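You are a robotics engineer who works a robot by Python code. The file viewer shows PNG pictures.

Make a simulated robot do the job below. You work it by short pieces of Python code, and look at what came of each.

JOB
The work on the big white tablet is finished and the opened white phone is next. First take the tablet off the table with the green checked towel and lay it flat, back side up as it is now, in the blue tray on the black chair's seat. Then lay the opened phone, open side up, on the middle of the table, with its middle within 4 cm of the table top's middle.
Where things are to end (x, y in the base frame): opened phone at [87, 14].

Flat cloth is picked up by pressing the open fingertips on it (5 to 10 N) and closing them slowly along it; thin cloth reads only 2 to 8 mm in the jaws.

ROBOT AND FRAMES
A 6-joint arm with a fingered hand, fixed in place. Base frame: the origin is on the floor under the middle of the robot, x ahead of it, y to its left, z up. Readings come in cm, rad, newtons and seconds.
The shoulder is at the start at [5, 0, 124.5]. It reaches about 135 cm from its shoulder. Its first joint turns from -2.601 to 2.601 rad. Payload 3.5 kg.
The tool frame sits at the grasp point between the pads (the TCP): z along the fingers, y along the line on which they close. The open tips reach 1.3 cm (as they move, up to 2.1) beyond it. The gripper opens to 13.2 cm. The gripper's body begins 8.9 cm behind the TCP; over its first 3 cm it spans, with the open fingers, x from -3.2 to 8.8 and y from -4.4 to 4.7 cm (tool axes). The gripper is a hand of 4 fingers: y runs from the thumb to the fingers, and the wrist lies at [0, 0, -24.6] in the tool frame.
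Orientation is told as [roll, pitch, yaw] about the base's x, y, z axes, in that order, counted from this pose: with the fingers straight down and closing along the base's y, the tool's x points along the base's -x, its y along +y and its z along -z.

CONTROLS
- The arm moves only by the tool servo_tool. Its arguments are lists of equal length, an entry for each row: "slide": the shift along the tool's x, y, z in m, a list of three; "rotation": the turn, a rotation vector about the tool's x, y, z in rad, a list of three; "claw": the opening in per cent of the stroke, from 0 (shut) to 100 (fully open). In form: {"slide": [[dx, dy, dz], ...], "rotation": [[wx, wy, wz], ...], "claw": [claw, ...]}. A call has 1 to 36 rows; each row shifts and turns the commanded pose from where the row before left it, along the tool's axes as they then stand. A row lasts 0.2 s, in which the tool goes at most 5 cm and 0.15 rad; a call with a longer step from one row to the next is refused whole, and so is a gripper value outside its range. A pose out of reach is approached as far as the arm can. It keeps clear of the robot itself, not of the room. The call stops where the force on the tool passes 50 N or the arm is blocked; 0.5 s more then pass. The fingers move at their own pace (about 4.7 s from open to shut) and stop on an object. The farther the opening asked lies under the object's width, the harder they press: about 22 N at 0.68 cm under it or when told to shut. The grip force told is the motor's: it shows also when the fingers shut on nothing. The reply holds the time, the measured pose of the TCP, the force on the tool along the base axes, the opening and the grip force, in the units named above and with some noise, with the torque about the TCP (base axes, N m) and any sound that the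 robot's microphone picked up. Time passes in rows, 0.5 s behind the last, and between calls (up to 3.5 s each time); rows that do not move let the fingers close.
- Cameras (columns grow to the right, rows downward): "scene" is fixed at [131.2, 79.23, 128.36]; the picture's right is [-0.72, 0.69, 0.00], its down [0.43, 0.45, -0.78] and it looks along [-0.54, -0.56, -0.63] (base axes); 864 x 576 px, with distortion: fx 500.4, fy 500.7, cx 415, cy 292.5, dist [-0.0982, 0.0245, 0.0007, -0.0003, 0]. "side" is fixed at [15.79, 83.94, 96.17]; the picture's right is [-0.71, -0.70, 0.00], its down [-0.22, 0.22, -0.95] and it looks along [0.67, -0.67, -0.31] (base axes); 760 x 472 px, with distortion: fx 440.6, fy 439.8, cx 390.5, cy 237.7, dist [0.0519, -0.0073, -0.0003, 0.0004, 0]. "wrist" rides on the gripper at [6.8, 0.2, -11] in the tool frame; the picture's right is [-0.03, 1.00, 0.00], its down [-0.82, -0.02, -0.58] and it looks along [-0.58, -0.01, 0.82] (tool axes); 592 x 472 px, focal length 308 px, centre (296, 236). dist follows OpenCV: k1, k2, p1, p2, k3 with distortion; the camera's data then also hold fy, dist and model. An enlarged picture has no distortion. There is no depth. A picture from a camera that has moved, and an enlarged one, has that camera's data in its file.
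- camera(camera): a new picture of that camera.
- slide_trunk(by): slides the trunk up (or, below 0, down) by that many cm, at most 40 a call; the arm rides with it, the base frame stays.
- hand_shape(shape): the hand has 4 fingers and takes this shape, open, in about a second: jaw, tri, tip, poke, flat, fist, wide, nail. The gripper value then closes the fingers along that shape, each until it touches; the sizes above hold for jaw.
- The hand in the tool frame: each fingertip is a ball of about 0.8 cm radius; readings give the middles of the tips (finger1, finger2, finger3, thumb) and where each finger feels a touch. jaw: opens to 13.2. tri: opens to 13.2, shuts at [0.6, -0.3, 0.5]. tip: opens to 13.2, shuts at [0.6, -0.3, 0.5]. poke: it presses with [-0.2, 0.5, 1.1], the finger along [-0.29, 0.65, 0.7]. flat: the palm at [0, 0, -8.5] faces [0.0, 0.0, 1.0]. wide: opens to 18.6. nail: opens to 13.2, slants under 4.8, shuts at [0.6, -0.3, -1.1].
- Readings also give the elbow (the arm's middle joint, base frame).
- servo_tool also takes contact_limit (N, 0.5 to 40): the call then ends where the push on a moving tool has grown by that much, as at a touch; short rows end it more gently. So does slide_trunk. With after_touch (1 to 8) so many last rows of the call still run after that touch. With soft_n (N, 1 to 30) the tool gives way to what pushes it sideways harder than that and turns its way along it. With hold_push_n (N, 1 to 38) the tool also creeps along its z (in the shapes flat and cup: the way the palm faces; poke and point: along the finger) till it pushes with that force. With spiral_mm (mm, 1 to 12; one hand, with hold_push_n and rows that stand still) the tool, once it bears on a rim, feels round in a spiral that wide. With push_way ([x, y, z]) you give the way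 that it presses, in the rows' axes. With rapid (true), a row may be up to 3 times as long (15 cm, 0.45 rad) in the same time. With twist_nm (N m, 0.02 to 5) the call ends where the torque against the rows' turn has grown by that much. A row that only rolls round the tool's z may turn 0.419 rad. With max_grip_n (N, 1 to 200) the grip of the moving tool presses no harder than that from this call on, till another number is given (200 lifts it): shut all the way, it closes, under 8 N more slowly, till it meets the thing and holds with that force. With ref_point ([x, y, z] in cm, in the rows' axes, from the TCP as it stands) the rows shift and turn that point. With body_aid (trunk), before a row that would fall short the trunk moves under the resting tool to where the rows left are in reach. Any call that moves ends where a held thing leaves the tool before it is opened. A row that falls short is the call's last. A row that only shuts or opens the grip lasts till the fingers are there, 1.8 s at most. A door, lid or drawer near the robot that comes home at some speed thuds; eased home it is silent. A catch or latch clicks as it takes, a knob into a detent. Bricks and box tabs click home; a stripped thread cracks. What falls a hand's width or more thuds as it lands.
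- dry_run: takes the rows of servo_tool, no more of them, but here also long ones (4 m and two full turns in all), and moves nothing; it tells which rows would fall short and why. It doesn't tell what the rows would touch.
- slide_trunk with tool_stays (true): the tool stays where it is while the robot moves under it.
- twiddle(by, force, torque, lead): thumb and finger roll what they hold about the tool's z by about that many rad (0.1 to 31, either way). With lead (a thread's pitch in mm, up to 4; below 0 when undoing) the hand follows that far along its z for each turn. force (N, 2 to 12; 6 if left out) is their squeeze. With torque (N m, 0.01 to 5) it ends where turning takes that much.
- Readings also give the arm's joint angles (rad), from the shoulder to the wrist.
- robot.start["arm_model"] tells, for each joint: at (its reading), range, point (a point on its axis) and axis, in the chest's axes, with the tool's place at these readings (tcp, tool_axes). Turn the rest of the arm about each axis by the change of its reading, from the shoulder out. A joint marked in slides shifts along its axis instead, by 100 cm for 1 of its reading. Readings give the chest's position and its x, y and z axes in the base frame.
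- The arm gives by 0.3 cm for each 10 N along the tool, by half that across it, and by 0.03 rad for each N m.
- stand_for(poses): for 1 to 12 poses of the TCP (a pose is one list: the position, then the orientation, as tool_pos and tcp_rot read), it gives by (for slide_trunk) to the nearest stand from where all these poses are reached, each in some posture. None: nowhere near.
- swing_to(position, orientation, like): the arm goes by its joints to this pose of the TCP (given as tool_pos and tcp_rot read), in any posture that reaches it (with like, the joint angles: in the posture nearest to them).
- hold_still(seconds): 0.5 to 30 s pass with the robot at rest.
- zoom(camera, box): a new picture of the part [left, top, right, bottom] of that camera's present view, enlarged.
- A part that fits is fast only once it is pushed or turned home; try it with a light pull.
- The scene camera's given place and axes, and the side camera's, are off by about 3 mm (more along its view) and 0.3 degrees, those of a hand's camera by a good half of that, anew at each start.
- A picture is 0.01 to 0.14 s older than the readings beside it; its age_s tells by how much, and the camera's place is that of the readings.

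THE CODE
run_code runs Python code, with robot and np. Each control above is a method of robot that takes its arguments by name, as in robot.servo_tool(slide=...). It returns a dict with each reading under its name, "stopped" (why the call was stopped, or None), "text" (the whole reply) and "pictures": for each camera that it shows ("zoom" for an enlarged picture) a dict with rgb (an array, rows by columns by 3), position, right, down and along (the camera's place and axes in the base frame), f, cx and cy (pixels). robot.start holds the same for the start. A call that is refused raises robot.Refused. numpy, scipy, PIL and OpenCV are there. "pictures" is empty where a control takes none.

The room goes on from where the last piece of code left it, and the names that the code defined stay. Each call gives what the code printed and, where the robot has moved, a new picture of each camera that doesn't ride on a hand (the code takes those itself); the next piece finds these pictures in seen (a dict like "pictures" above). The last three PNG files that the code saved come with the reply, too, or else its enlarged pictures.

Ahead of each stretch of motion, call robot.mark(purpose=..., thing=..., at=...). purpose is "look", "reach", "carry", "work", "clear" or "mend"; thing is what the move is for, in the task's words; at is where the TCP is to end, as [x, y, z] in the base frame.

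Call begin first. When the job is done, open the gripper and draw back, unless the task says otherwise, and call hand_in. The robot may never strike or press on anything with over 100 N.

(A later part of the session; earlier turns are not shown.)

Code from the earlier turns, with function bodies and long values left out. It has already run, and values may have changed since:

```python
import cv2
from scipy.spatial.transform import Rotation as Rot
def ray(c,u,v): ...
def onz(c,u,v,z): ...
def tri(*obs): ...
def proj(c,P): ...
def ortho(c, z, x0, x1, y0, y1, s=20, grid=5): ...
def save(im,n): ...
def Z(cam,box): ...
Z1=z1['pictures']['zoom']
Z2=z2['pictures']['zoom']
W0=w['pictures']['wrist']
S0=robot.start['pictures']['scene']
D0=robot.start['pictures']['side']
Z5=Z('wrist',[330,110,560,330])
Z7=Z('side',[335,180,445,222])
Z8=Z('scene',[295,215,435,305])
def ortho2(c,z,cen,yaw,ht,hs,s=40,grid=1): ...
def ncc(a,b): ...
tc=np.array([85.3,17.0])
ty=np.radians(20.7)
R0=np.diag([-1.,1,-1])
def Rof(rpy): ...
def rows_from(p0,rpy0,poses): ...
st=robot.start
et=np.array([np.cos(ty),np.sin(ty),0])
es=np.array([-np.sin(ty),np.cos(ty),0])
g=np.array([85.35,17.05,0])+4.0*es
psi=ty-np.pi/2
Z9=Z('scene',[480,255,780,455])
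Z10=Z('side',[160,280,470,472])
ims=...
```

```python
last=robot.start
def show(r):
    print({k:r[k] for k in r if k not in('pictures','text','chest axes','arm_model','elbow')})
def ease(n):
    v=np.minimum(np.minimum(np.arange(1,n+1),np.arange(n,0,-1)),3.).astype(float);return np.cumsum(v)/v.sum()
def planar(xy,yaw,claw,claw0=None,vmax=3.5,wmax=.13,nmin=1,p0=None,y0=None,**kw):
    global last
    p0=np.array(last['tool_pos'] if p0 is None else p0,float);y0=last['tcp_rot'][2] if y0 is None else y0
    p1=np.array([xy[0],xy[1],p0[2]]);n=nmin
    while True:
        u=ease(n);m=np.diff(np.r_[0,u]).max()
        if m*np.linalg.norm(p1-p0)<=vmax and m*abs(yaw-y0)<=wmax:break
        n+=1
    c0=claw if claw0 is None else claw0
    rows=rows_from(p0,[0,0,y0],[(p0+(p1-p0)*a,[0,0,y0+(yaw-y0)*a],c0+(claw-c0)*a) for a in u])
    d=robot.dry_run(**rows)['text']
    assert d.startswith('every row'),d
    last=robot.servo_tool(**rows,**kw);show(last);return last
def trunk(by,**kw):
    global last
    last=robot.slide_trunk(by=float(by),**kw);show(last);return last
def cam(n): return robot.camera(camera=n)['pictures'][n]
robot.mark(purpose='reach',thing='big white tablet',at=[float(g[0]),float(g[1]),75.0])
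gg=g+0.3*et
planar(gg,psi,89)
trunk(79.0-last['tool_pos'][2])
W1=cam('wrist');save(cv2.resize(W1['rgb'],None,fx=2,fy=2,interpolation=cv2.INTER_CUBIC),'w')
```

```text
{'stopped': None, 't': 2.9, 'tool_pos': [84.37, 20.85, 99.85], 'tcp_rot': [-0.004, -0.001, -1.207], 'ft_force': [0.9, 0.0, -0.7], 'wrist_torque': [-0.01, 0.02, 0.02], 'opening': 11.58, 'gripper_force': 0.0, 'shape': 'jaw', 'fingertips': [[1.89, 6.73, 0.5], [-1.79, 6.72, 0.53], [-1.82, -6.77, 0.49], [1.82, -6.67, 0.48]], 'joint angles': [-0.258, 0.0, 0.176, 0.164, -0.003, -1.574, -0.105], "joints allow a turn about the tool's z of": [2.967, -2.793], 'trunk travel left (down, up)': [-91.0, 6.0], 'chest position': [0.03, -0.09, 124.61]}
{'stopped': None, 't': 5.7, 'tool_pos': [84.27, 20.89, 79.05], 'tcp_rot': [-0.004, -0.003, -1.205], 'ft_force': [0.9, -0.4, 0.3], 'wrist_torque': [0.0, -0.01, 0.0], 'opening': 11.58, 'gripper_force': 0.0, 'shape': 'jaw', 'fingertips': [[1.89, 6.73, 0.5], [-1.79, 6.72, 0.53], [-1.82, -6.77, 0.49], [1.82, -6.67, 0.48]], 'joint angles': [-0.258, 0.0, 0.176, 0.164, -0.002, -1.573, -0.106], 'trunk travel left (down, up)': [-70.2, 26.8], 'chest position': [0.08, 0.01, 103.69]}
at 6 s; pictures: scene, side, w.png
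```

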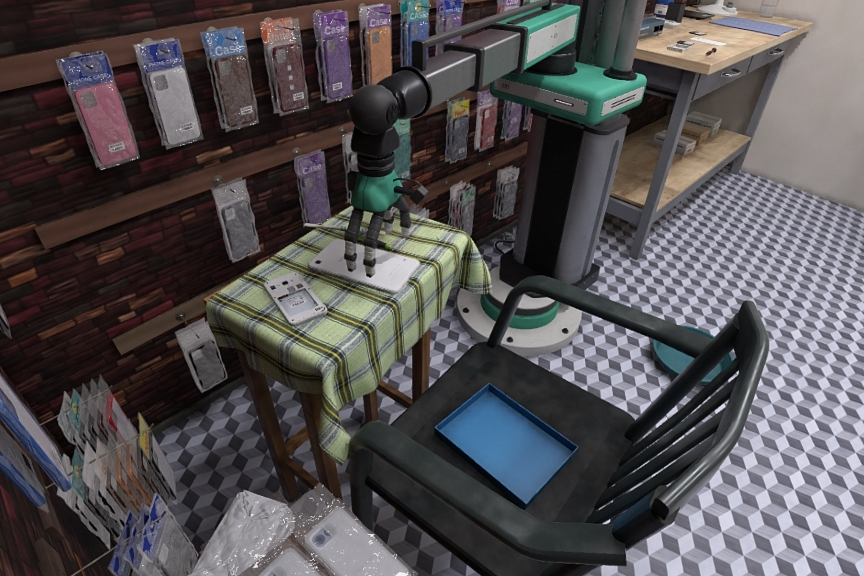

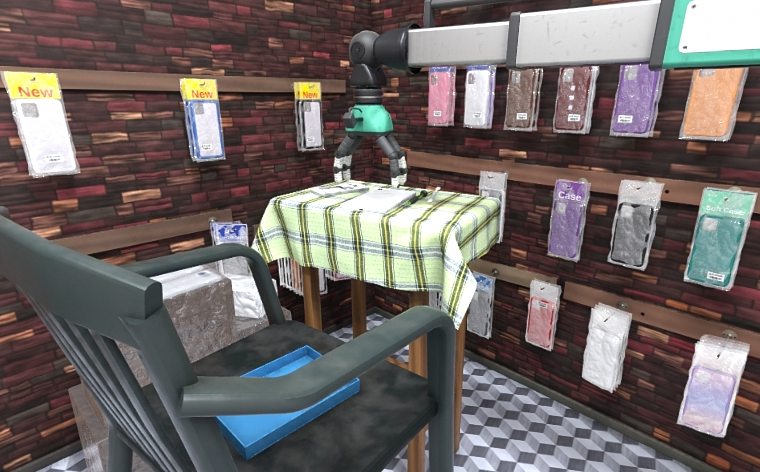

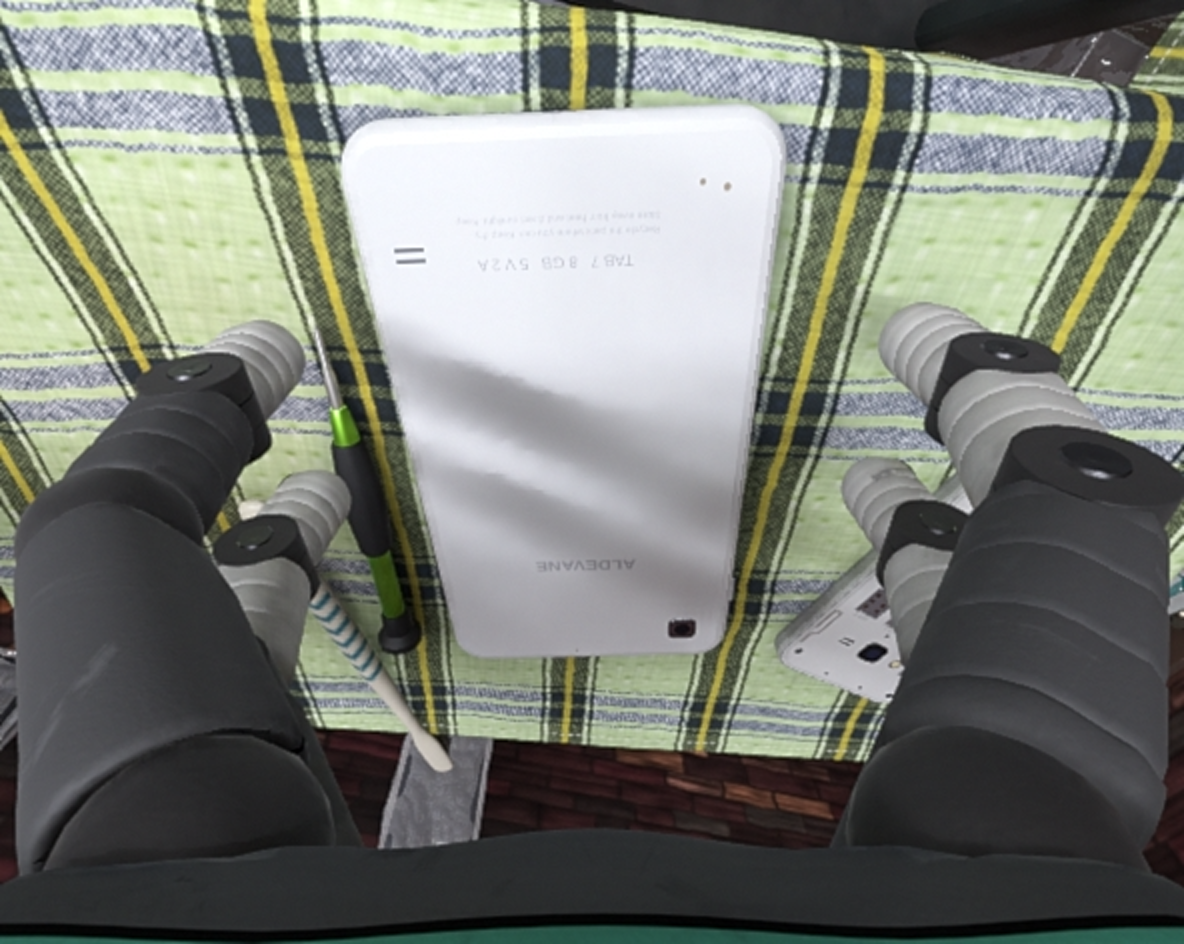

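```python
Za=Z('side',[340,0,760,200]);Zb=Z('scene',[330,0,660,220])
az=0.258+0.0005;er=np.array([np.cos(az),np.sin(az),0]);en=np.array([-np.sin(az),np.cos(az),0])
def planeview(c,o,e1,e2,r1,r2,s=14,grid=2):
    T,S=np.meshgrid(np.arange(r1[0],r1[1],1/s),np.arange(r2[1],r2[0],-1/s))
    P=(np.array(o)+T[...,None]*e1+S[...,None]*np.array(e2)).reshape(-1,3)
    uv=proj(c,P).reshape(T.shape+(2,)).astype(np.float32)
    im=cv2.remap(c['rgb'],uv[...,0],uv[...,1],cv2.INTER_CUBIC).copy()
    for t in np.arange(r1[0],r1[1],grid):
        for q in np.arange(r2[0],r2[1],grid): cv2.circle(im,(int((t-r1[0])*s),int((r2[1]-q)*s)),1,(255,0,0),-1)
        if t%(2*grid)==0:cv2.putText(im,str(int(t)),(int((t-r1[0])*s)-8,12),0,.4,(255,255,0),1)
    for q in np.arange(r2[0],r2[1],grid): cv2.putText(im,str(int(q)),(0,int((r2[1]-q)*s)+4),0,.4,(255,255,0),1)
    return im
o=np.array([5,0,103.68])
save(np.vstack([planeview(Za,o+3.3*en,er,[0,0,1],(20,90),(-10,10),18),planeview(Zb,o+3.3*en,er,[0,0,1],(20,90),(-10,10),18),planeview(Za,o,er,[0,0,1],(20,90),(-10,10),18)]),'o1')
def avgcam(n=8):
    cs=[cam('wrist') for _ in range(n)];c=dict(cs[0])
    for k in('position','right','down','along'):c[k]=np.mean([x[k] for x in cs],0)
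    c['rgb']=np.mean([x['rgb'] for x in cs],0).astype(np.uint8);print(np.std([x['position'] for x in cs],0));return c
W1=avgcam()
print(robot.camera(camera='wrist')['text'])
print('speaker',tri((W1,204.6,127.6),(Z1,660,282),(Z2,419,220)),'cam',tri((W1,340.6,314),(W0,400,243),(Z1,317,290)))
im=ortho2(W1,73.8,tc,ty,10,11,45)
R=Rof(last['tcp_rot'])
for f in last['fingertips']:
    p=np.array(last['tool_pos'])+R@np.array(f);d=p-np.r_[tc,0];print(d@et,d@es,p[2],proj(W1,p)*2)
    cv2.circle(im,(int((d@et+10)*45),int((11-d@es)*45)),36,(0,0,255),1)
save(im,'o2')
```

```text
[1.42108547e-14 0.00000000e+00 1.42108547e-14]
taken
speaker (array([79.19, 21.7 , 74.21]), [0.16, 0.21, 0.08]) cam (array([91.52, 11.04, 74.23]), [0.07, 0.12, 0.17])
7.130864743356302 5.921712159088464 78.51741645140616 [[923.86740796 332.11696005]]
7.1373536728656 2.2416306462757176 78.498496809558 [[877.63603765 480.90627209]]
-6.352106901742871 2.1510316926483877 78.59254592271262 [[303.6278829  494.39787487]]
-6.268496665705498 5.791458533796354 78.59122581695978 [[255.15059337 351.30763325]]
at 6 s; pictures: o1.png, o2.png
```

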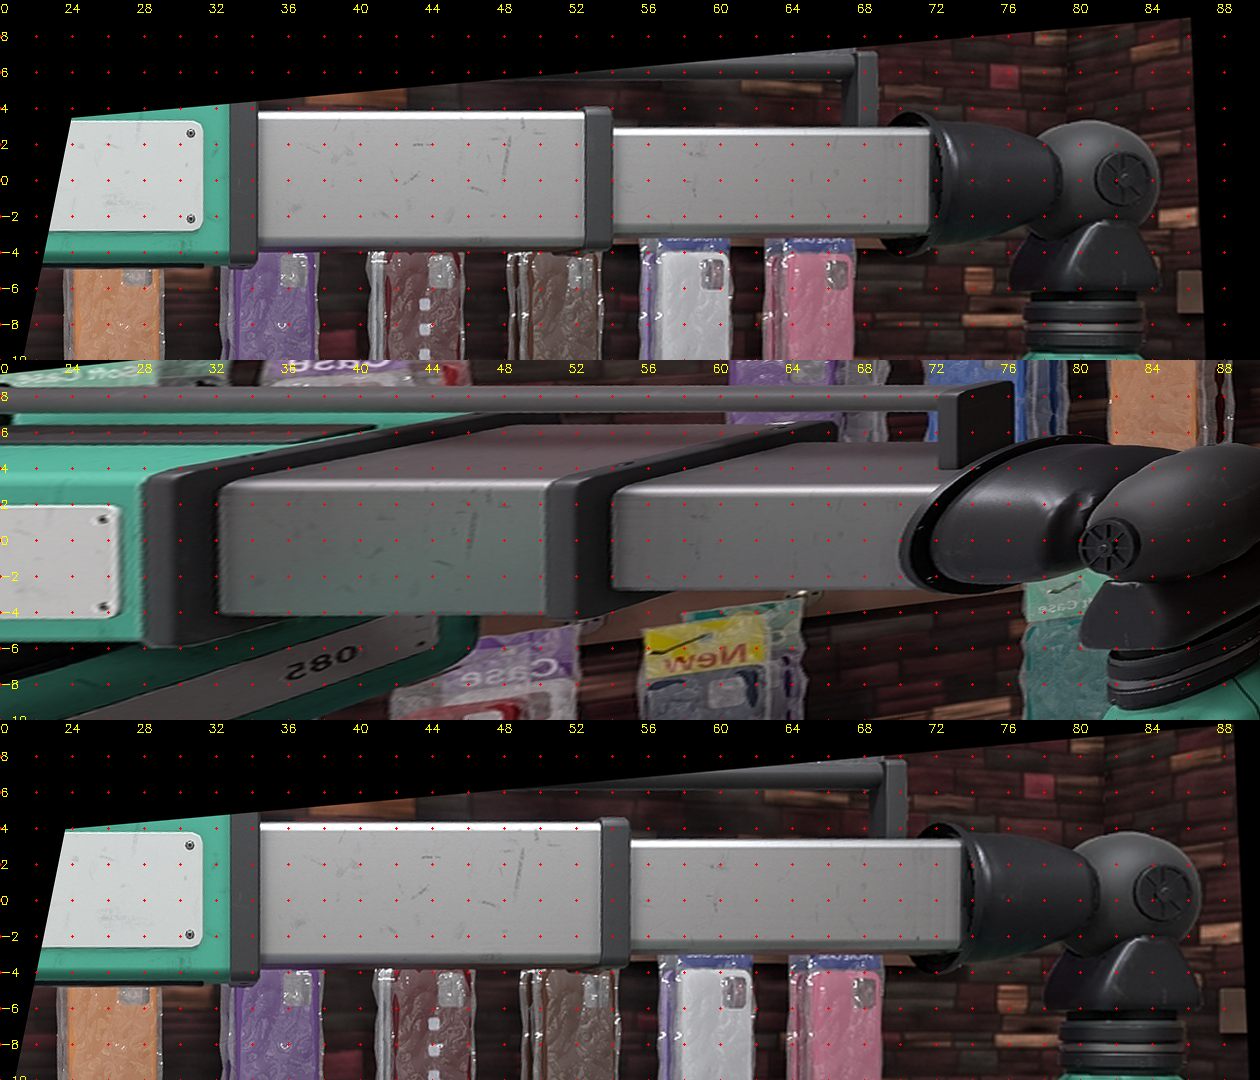

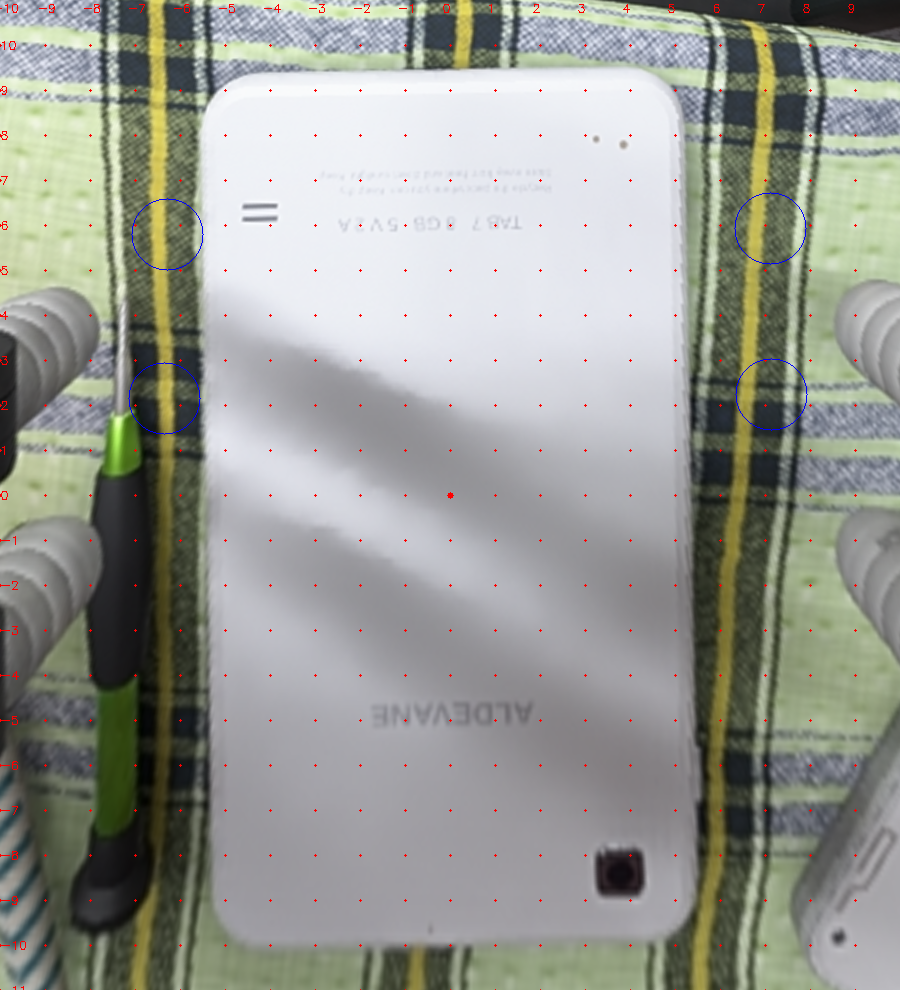

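```python
robot.mark(purpose='reach',thing='big white tablet',at=[84.3,20.9,74.5])
r=trunk(-4.7,contact_limit=3)
print(r['text'])
W2=cam('wrist');save(cv2.resize(W2['rgb'],None,fx=2,fy=2,interpolation=cv2.INTER_CUBIC),'w')
save(Z('side',[320,150,447,229])['rgb'],'z1');save(Z('scene',[295,205,439,301])['rgb'],'z2')
```

```text
{'stopped': None, 't': 9.4, 'tool_pos': [84.2, 20.92, 74.35], 'tcp_rot': [-0.001, -0.001, -1.212], 'ft_force': [-0.1, 0.0, 0.8], 'wrist_torque': [0.0, -0.02, 0.04], 'opening': 11.57, 'gripper_force': 0.1, 'shape': 'jaw', 'fingertips': [[1.89, 6.73, 0.5], [-1.79, 6.72, 0.53], [-1.82, -6.77, 0.49], [1.82, -6.67, 0.48]], 'touch': [None, None, None, [1.91, -6.03, 0.45]], 'joint angles': [-0.258, 0.0, 0.176, 0.164, -0.002, -1.571, -0.099], 'trunk travel left (down, up)': [-65.5, 31.5], 'chest position': [-0.0, -0.04, 98.98]}
t: 9.4
tool_pos: [84.2, 20.92, 74.35]
tcp_rot: [-0.001, -0.001, -1.212]
ft_force: [-0.1, 0.0, 0.8]
wrist_torque: [0.0, -0.02, 0.04]
opening: 11.57
gripper_force: 0.1
shape: jaw
fingertips: [[1.89, 6.73, 0.5], [-1.79, 6.72, 0.53], [-1.82, -6.77, 0.49], [1.82, -6.67, 0.48]]
touch: [-, -, -, [1.91, -6.03, 0.45]]
joint angles: [-0.258, 0.0, 0.176, 0.164, -0.002, -1.571, -0.099]
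elbow: [74.66, 18.48, 99.03]
trunk travel left (down, up): [-65.5, 31.5]
chest position: [-0.0, -0.04, 98.98]
chest axes: [[1.0, 0.0, 0.0002], [0.0, 1.0, 0.0], [-0.0002, 0.0, 1.0]]
at 9 s; pictures: scene, side, w.png, z1.png, z2.png
```

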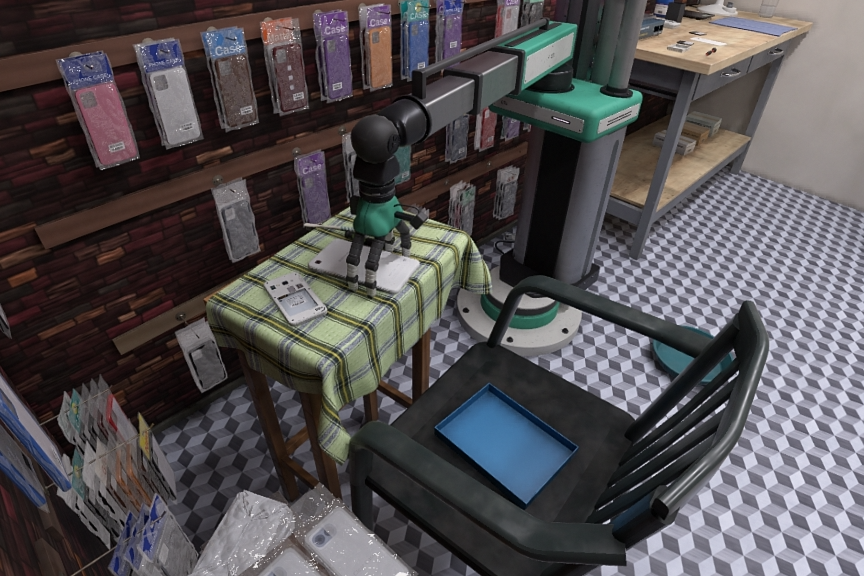

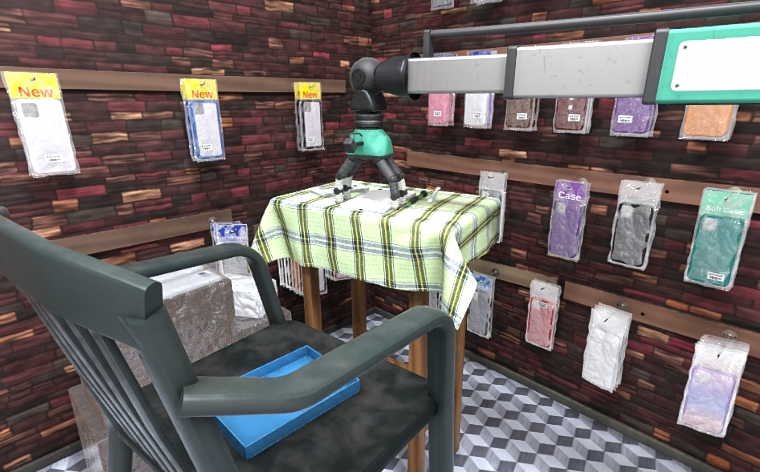

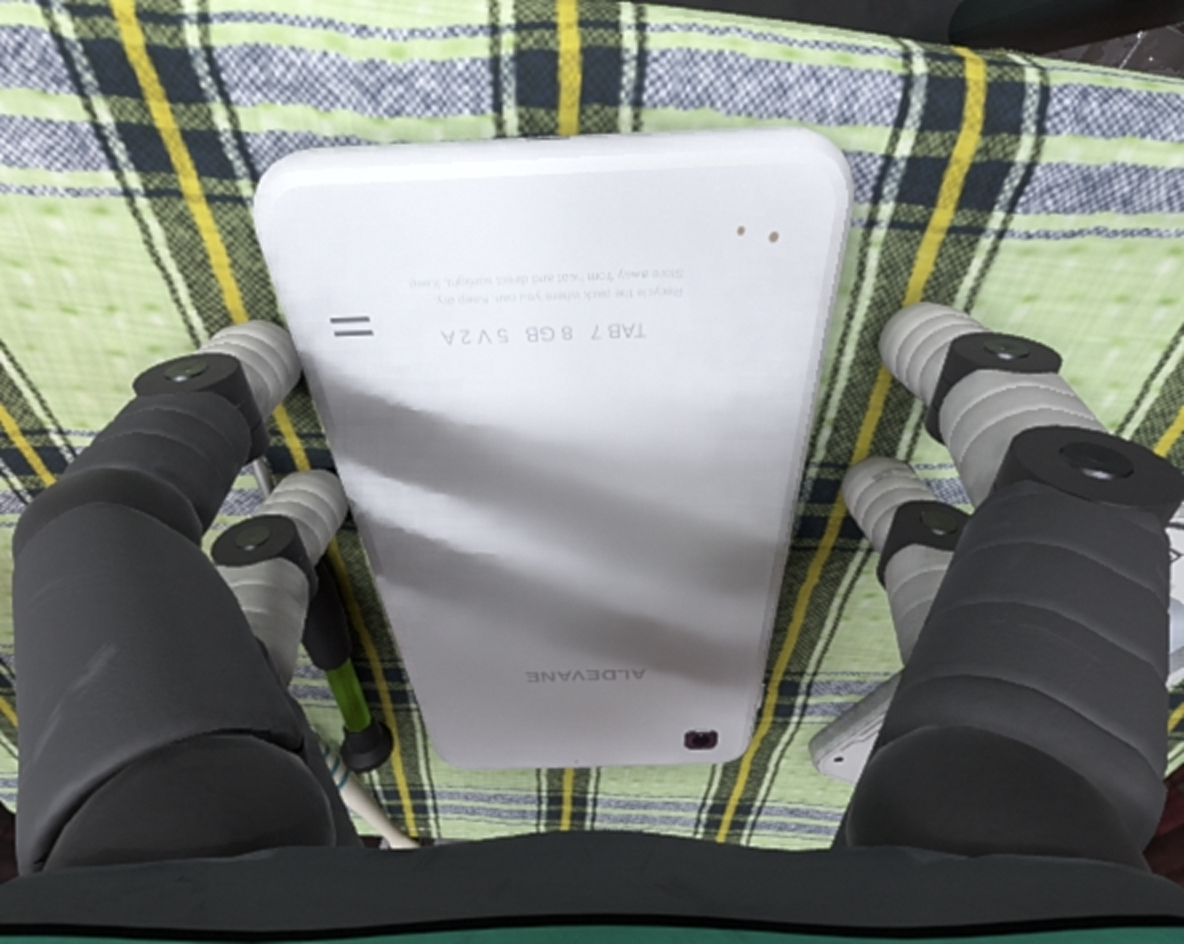

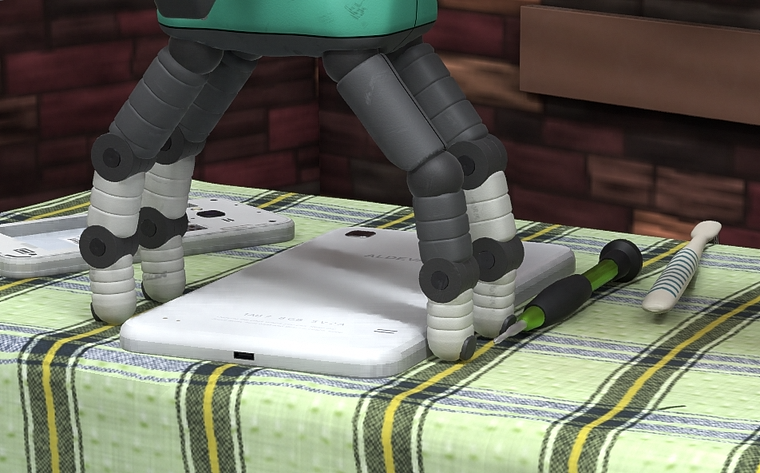

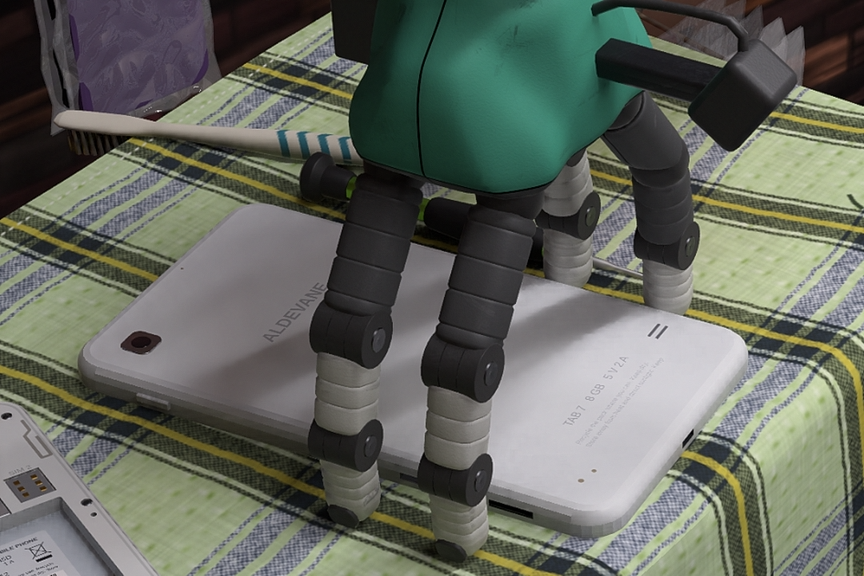

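```python
robot.mark(purpose='reach',thing='big white tablet',at=[84.2,20.9,74.1])
r=trunk(-0.25,contact_limit=2)
```

```text
{'stopped': 'the force on the tool changed by as much as was asked; the commanded pose is now the measured one', 't': 10.2, 'tool_pos': [84.16, 20.92, 74.32], 'tcp_rot': [-0.001, -0.001, -1.212], 'ft_force': [-0.8, -0.4, 3.0], 'wrist_torque': [0.01, -0.06, 0.11], 'opening': 11.69, 'gripper_force': 0.1, 'shape': 'jaw', 'fingertips': [[1.89, 6.73, 0.5], [-1.79, 6.72, 0.53], [-1.82, -6.77, 0.49], [1.82, -6.67, 0.48]], 'touch': [None, None, None, [1.88, -5.98, 0.43]], 'joint angles': [-0.258, 0.0, 0.176, 0.164, -0.002, -1.571, -0.099], 'trunk travel left (down, up)': [-65.5, 31.5], 'chest position': [-0.01, -0.04, 98.95]}
at 10 s; pictures: scene, side
```

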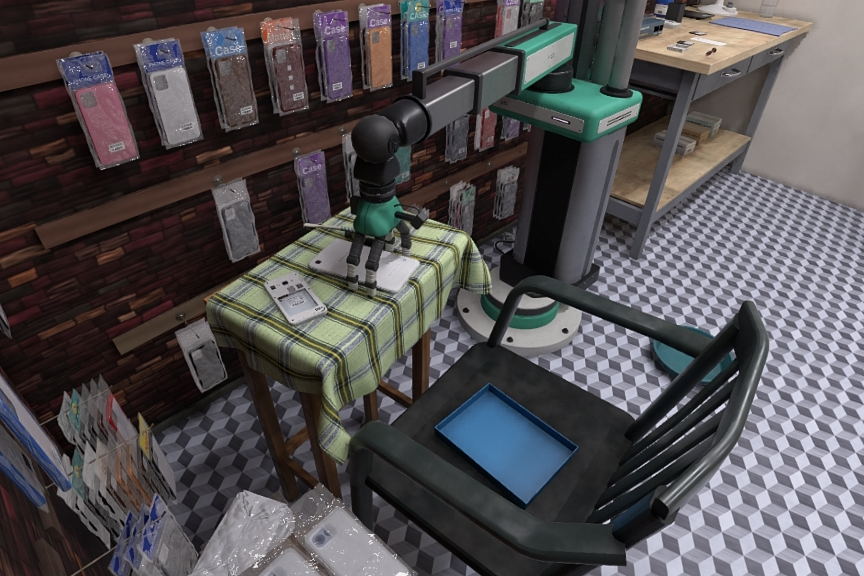

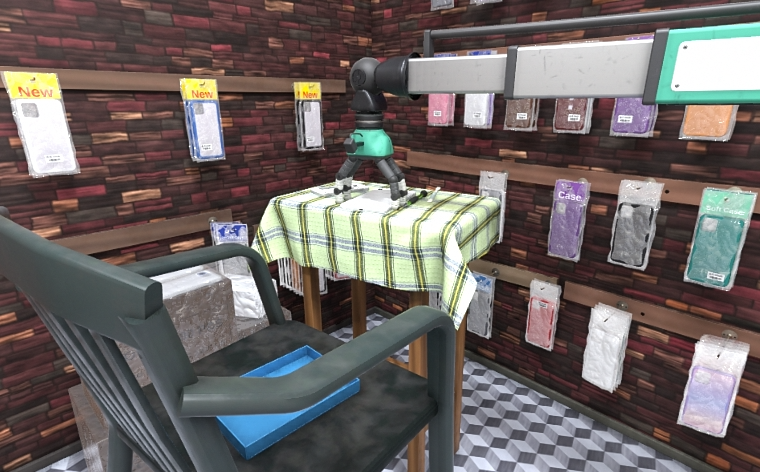

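```python
robot.mark(purpose='reach',thing='big white tablet',at=[83.85,20.8,74.3])
sl=[[0,-.0015,0],[0,-.002,0]]+[[0,0,0]]*4
last=robot.servo_tool(slide=sl,rotation=[[0,0,0]]*6,claw=[60]*6);show(last)
W3=cam('wrist');save(cv2.resize(W3['rgb'],None,fx=2,fy=2,interpolation=cv2.INTER_CUBIC),'w')
save(Z('side',[320,150,447,229])['rgb'],'z1')
```

```text
{'stopped': None, 't': 11.5, 'tool_pos': [84.1, 20.87, 74.42], 'tcp_rot': [-0.001, 0.001, -1.212], 'ft_force': [0.6, 0.9, 6.4], 'mean force': [1.37, 0.24, 6.23], 'wrist_torque': [0.03, 0.0, 0.01], 'opening': 9.96, 'gripper_force': 21.3, 'shape': 'jaw', 'fingertips': [[1.8, 5.9, 0.47], [-1.81, 5.8, 0.58], [-1.8, -5.91, 0.56], [1.82, -5.9, 0.68]], 'touch': [[1.83, 5.41, 0.51], [-1.8, 5.45, 0.5], [-1.77, -5.44, 0.38], [1.82, -5.39, 0.43]], 'joint angles': [-0.257, 0.0, 0.175, 0.162, 0.0, -1.571, -0.101], "joints allow a turn about the tool's z of": [2.967, -2.793], 'trunk travel left (down, up)': [-65.5, 31.5], 'chest position': [-0.03, -0.05, 98.96]}
at 12 s; pictures: scene, side, w.png, z1.png
```

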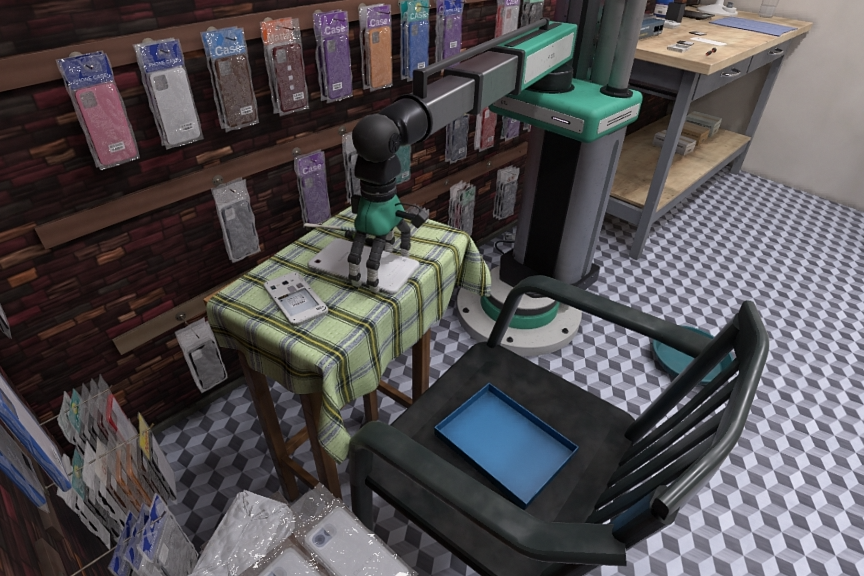

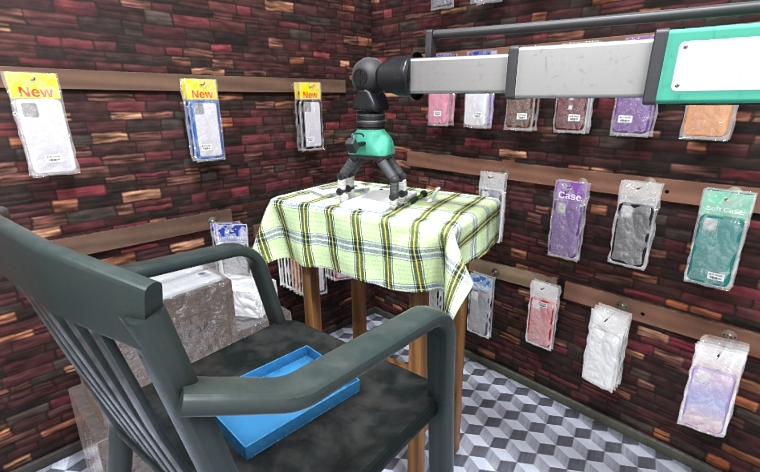

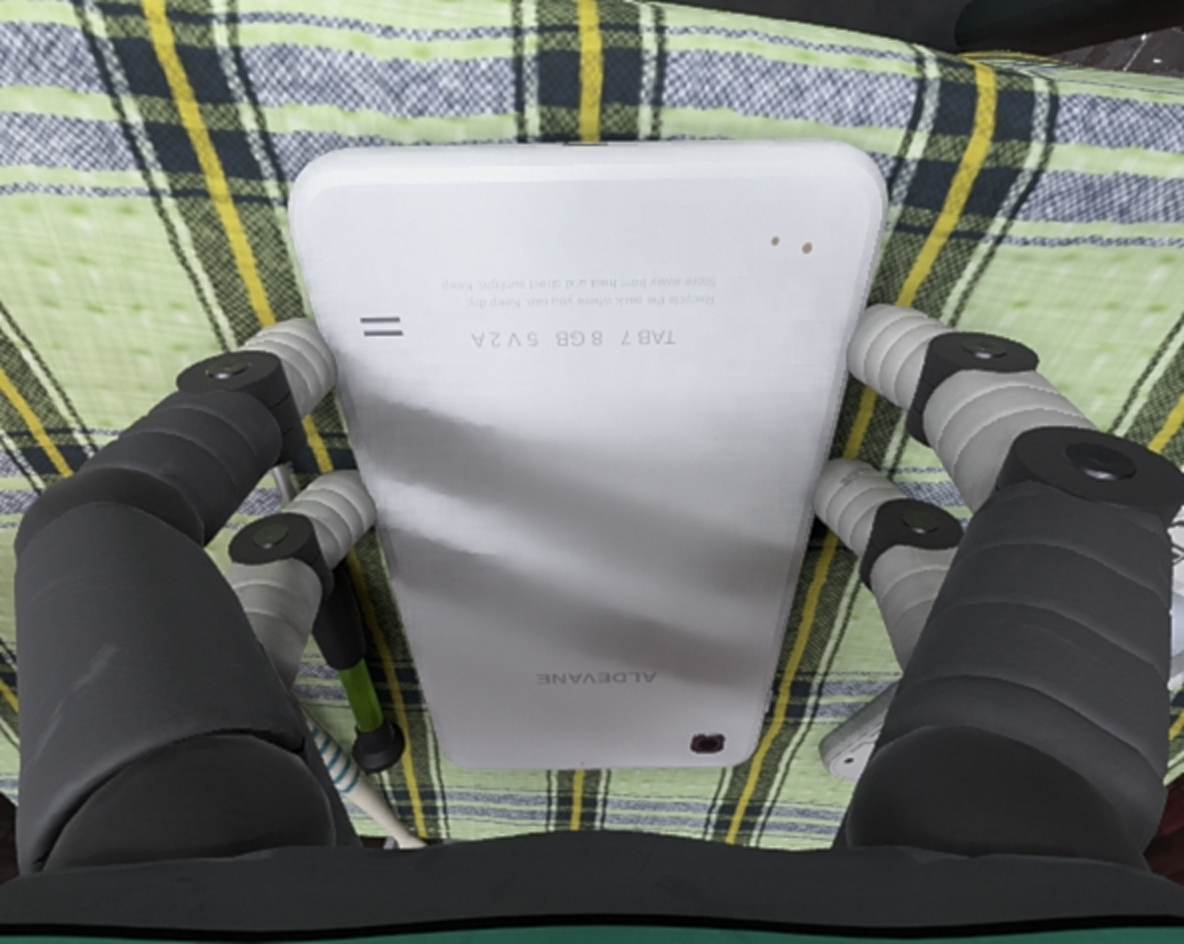

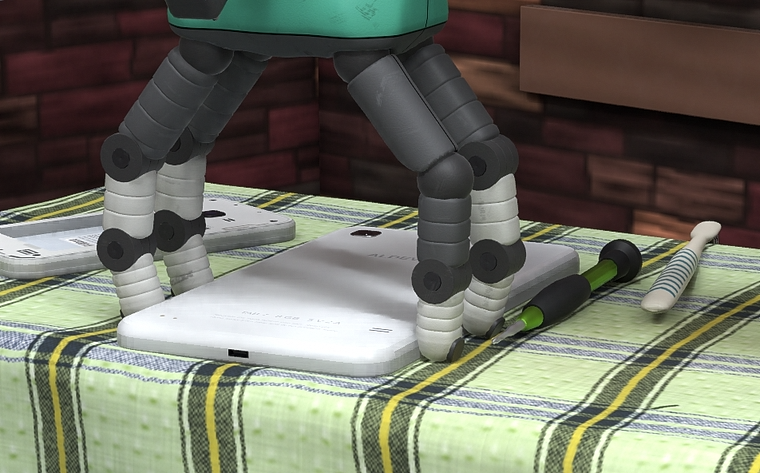

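```python
robot.mark(purpose='carry',thing='big white tablet',at=[84.0,20.85,77.4])
r=trunk(3.0,contact_limit=25)
W4=cam('wrist');save(cv2.resize(W4['rgb'],None,fx=2,fy=2,interpolation=cv2.INTER_CUBIC),'w')
Zc=Z('side',[320,150,447,229]);save(Zc['rgb'],'z1');Zd=Z('scene',[295,205,439,301]);save(Zd['rgb'],'z2')
```

```text
{'stopped': None, 't': 14.7, 'tool_pos': [83.97, 20.64, 77.42], 'tcp_rot': [-0.003, 0.003, -1.215], 'ft_force': [-0.4, 0.2, -3.6], 'wrist_torque': [0.1, 0.02, 0.02], 'opening': 9.91, 'gripper_force': 22.0, 'shape': 'jaw', 'fingertips': [[1.8, 5.9, 0.47], [-1.81, 5.8, 0.58], [-1.8, -5.91, 0.56], [1.82, -5.9, 0.68]], 'touch': [[1.85, 5.38, 0.47], [-1.79, 5.44, 0.51], [-1.87, -5.38, 0.45], [1.74, -5.33, 0.42]], 'joint angles': [-0.255, 0.0, 0.175, 0.162, 0.002, -1.573, -0.101], 'trunk travel left (down, up)': [-68.5, 28.5], 'chest position': [-0.01, -0.0, 101.88]}
at 15 s; pictures: scene, side, w.png, z1.png, z2.png
```

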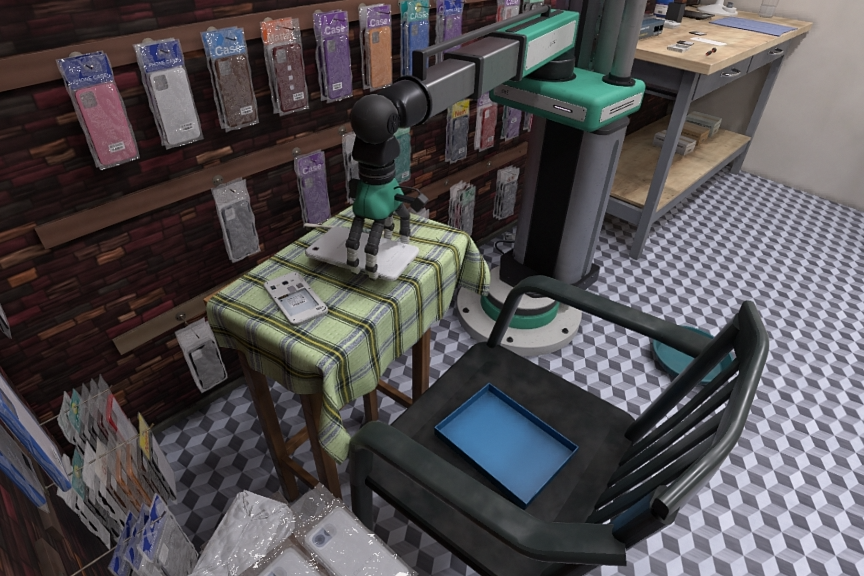

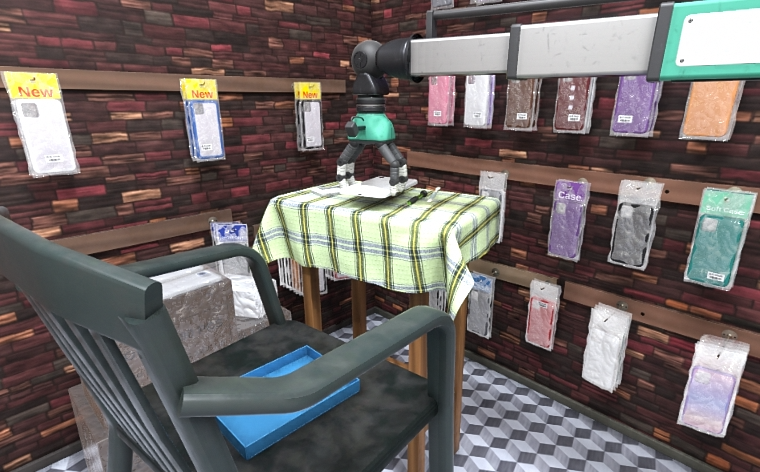

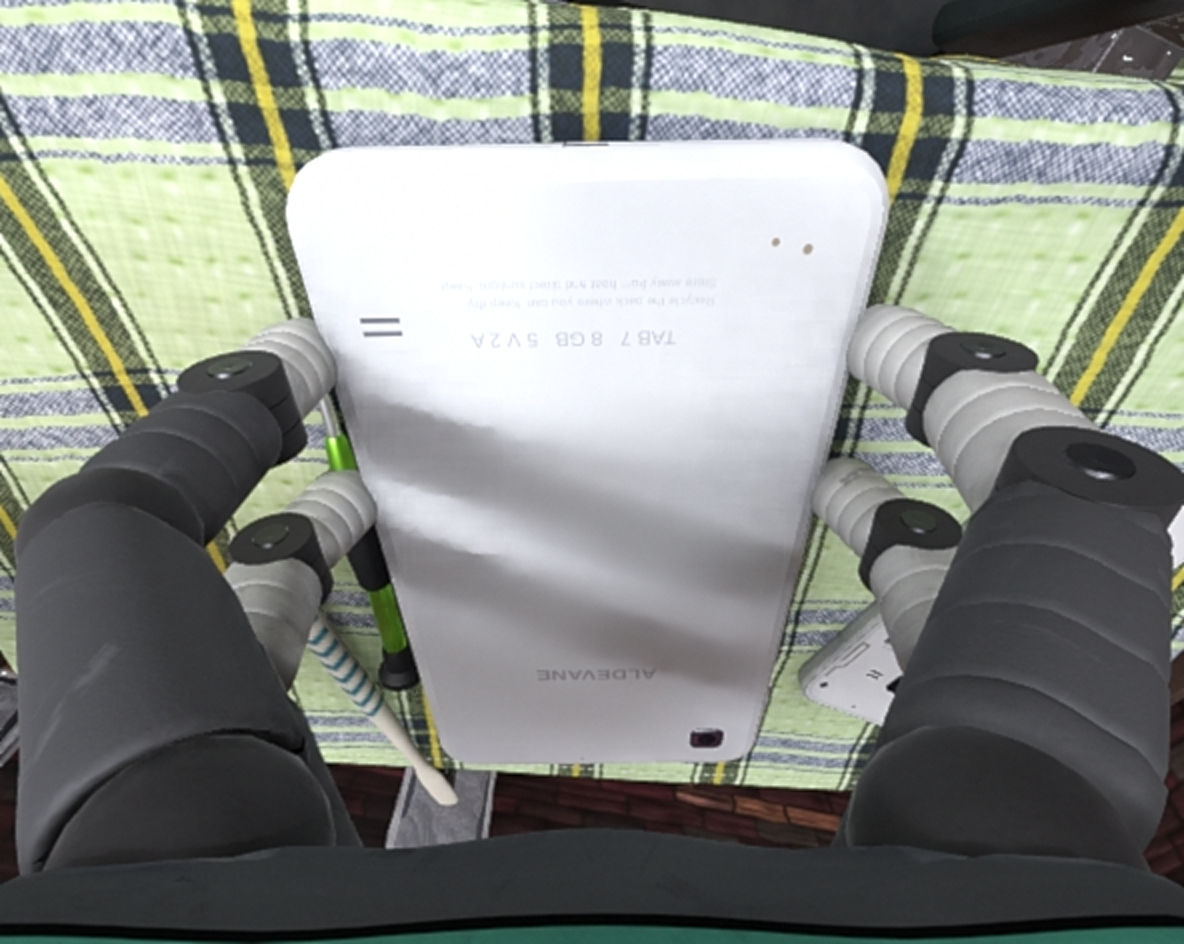

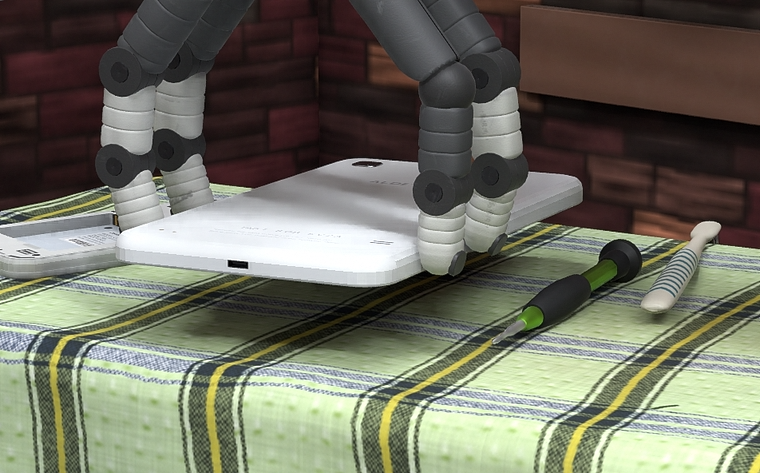

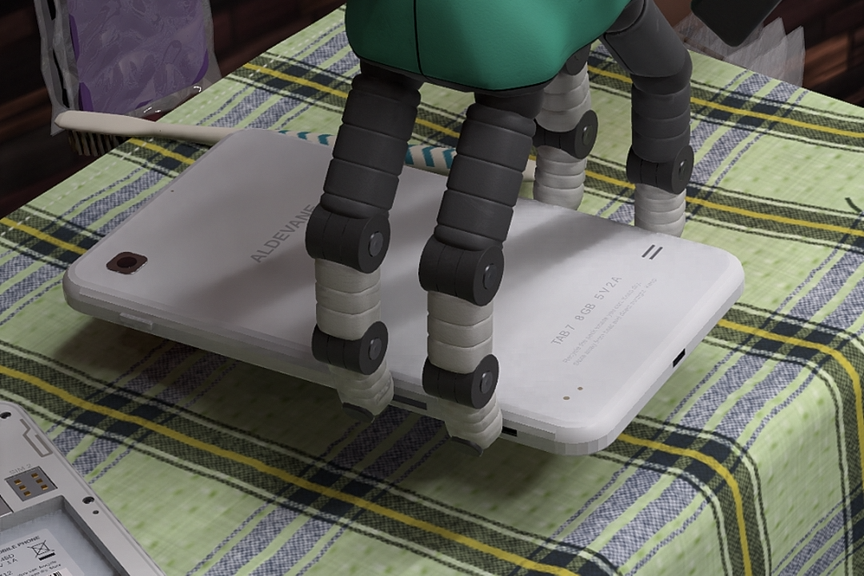

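```python
robot.mark(purpose='carry',thing='big white tablet',at=[78.05,53.2,44.5])
planar([78.05,53.2],-np.pi/2,60,vmax=2.8)
W5=cam('wrist')
assert last['stopped'] is None and all(t is not None for t in last['touch'])
def match(a,b,u,v,h=12,s=14):
    T=a['rgb'][v-h:v+h,u-h:u+h];I=b['rgb'][v-h-s:v+h+s,u-h-s:u+h+s]
    m=cv2.matchTemplate(I,T,cv2.TM_CCOEFF_NORMED);_,q,_,l=cv2.minMaxLoc(m);return l[0]-s,l[1]-s,q
m=match(W4,W5,352,368,9);print(m)
assert abs(m[1])<=3
trunk(49.0-last['tool_pos'][2])
W6=cam('wrist');save(cv2.resize(W6['rgb'],None,fx=2,fy=2,interpolation=cv2.INTER_CUBIC),'w');print(match(W4,W6,352,368,9))
Ze=Z('side',[200,220,560,460]);save(Ze['rgb'],'z1');Zf=Z('scene',[400,200,700,400]);save(Zf['rgb'],'z2')
```

```text
{'stopped': None, 't': 18.3, 'tool_pos': [77.94, 53.21, 77.47], 'tcp_rot': [0.001, 0.002, -1.565], 'ft_force': [0.7, 0.4, -2.6], 'wrist_torque': [0.13, -0.01, -0.02], 'opening': 9.91, 'gripper_force': 22.5, 'shape': 'jaw', 'fingertips': [[1.8, 5.9, 0.47], [-1.81, 5.8, 0.58], [-1.8, -5.91, 0.56], [1.82, -5.9, 0.68]], 'touch': [[1.84, 5.37, 0.5], [-1.82, 5.4, 0.48], [-1.79, -5.39, 0.47], [1.76, -5.37, 0.42]], 'joint angles': [-0.63, 0.0, 0.216, 0.206, 0.0, -1.569, 0.625], "joints allow a turn about the tool's z of": [2.269, -3.491], 'trunk travel left (down, up)': [-68.5, 28.5], 'chest position': [0.0, 0.01, 101.87]}
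(0, 0, 0.9757754802703857)
{'stopped': None, 't': 22.0, 'tool_pos': [77.83, 53.25, 48.96], 'tcp_rot': [-0.001, 0.002, -1.565], 'ft_force': [0.4, 0.2, -2.5], 'wrist_torque': [0.13, 0.0, 0.01], 'opening': 9.91, 'gripper_force': 21.8, 'shape': 'jaw', 'fingertips': [[1.8, 5.9, 0.47], [-1.81, 5.8, 0.58], [-1.8, -5.91, 0.56], [1.82, -5.9, 0.68]], 'touch': [[1.71, 5.41, 0.46], [-1.82, 5.43, 0.5], [-1.76, -5.39, 0.47], [1.91, -5.42, 0.39]], 'joint angles': [-0.63, 0.0, 0.216, 0.206, 0.0, -1.569, 0.625], 'trunk travel left (down, up)': [-40.0, 57.0], 'chest position': [-0.02, 0.0, 73.62]}
(0, 0, 0.9848443269729614)
at 22 s; pictures: scene, side, w.png, z1.png, z2.png
```

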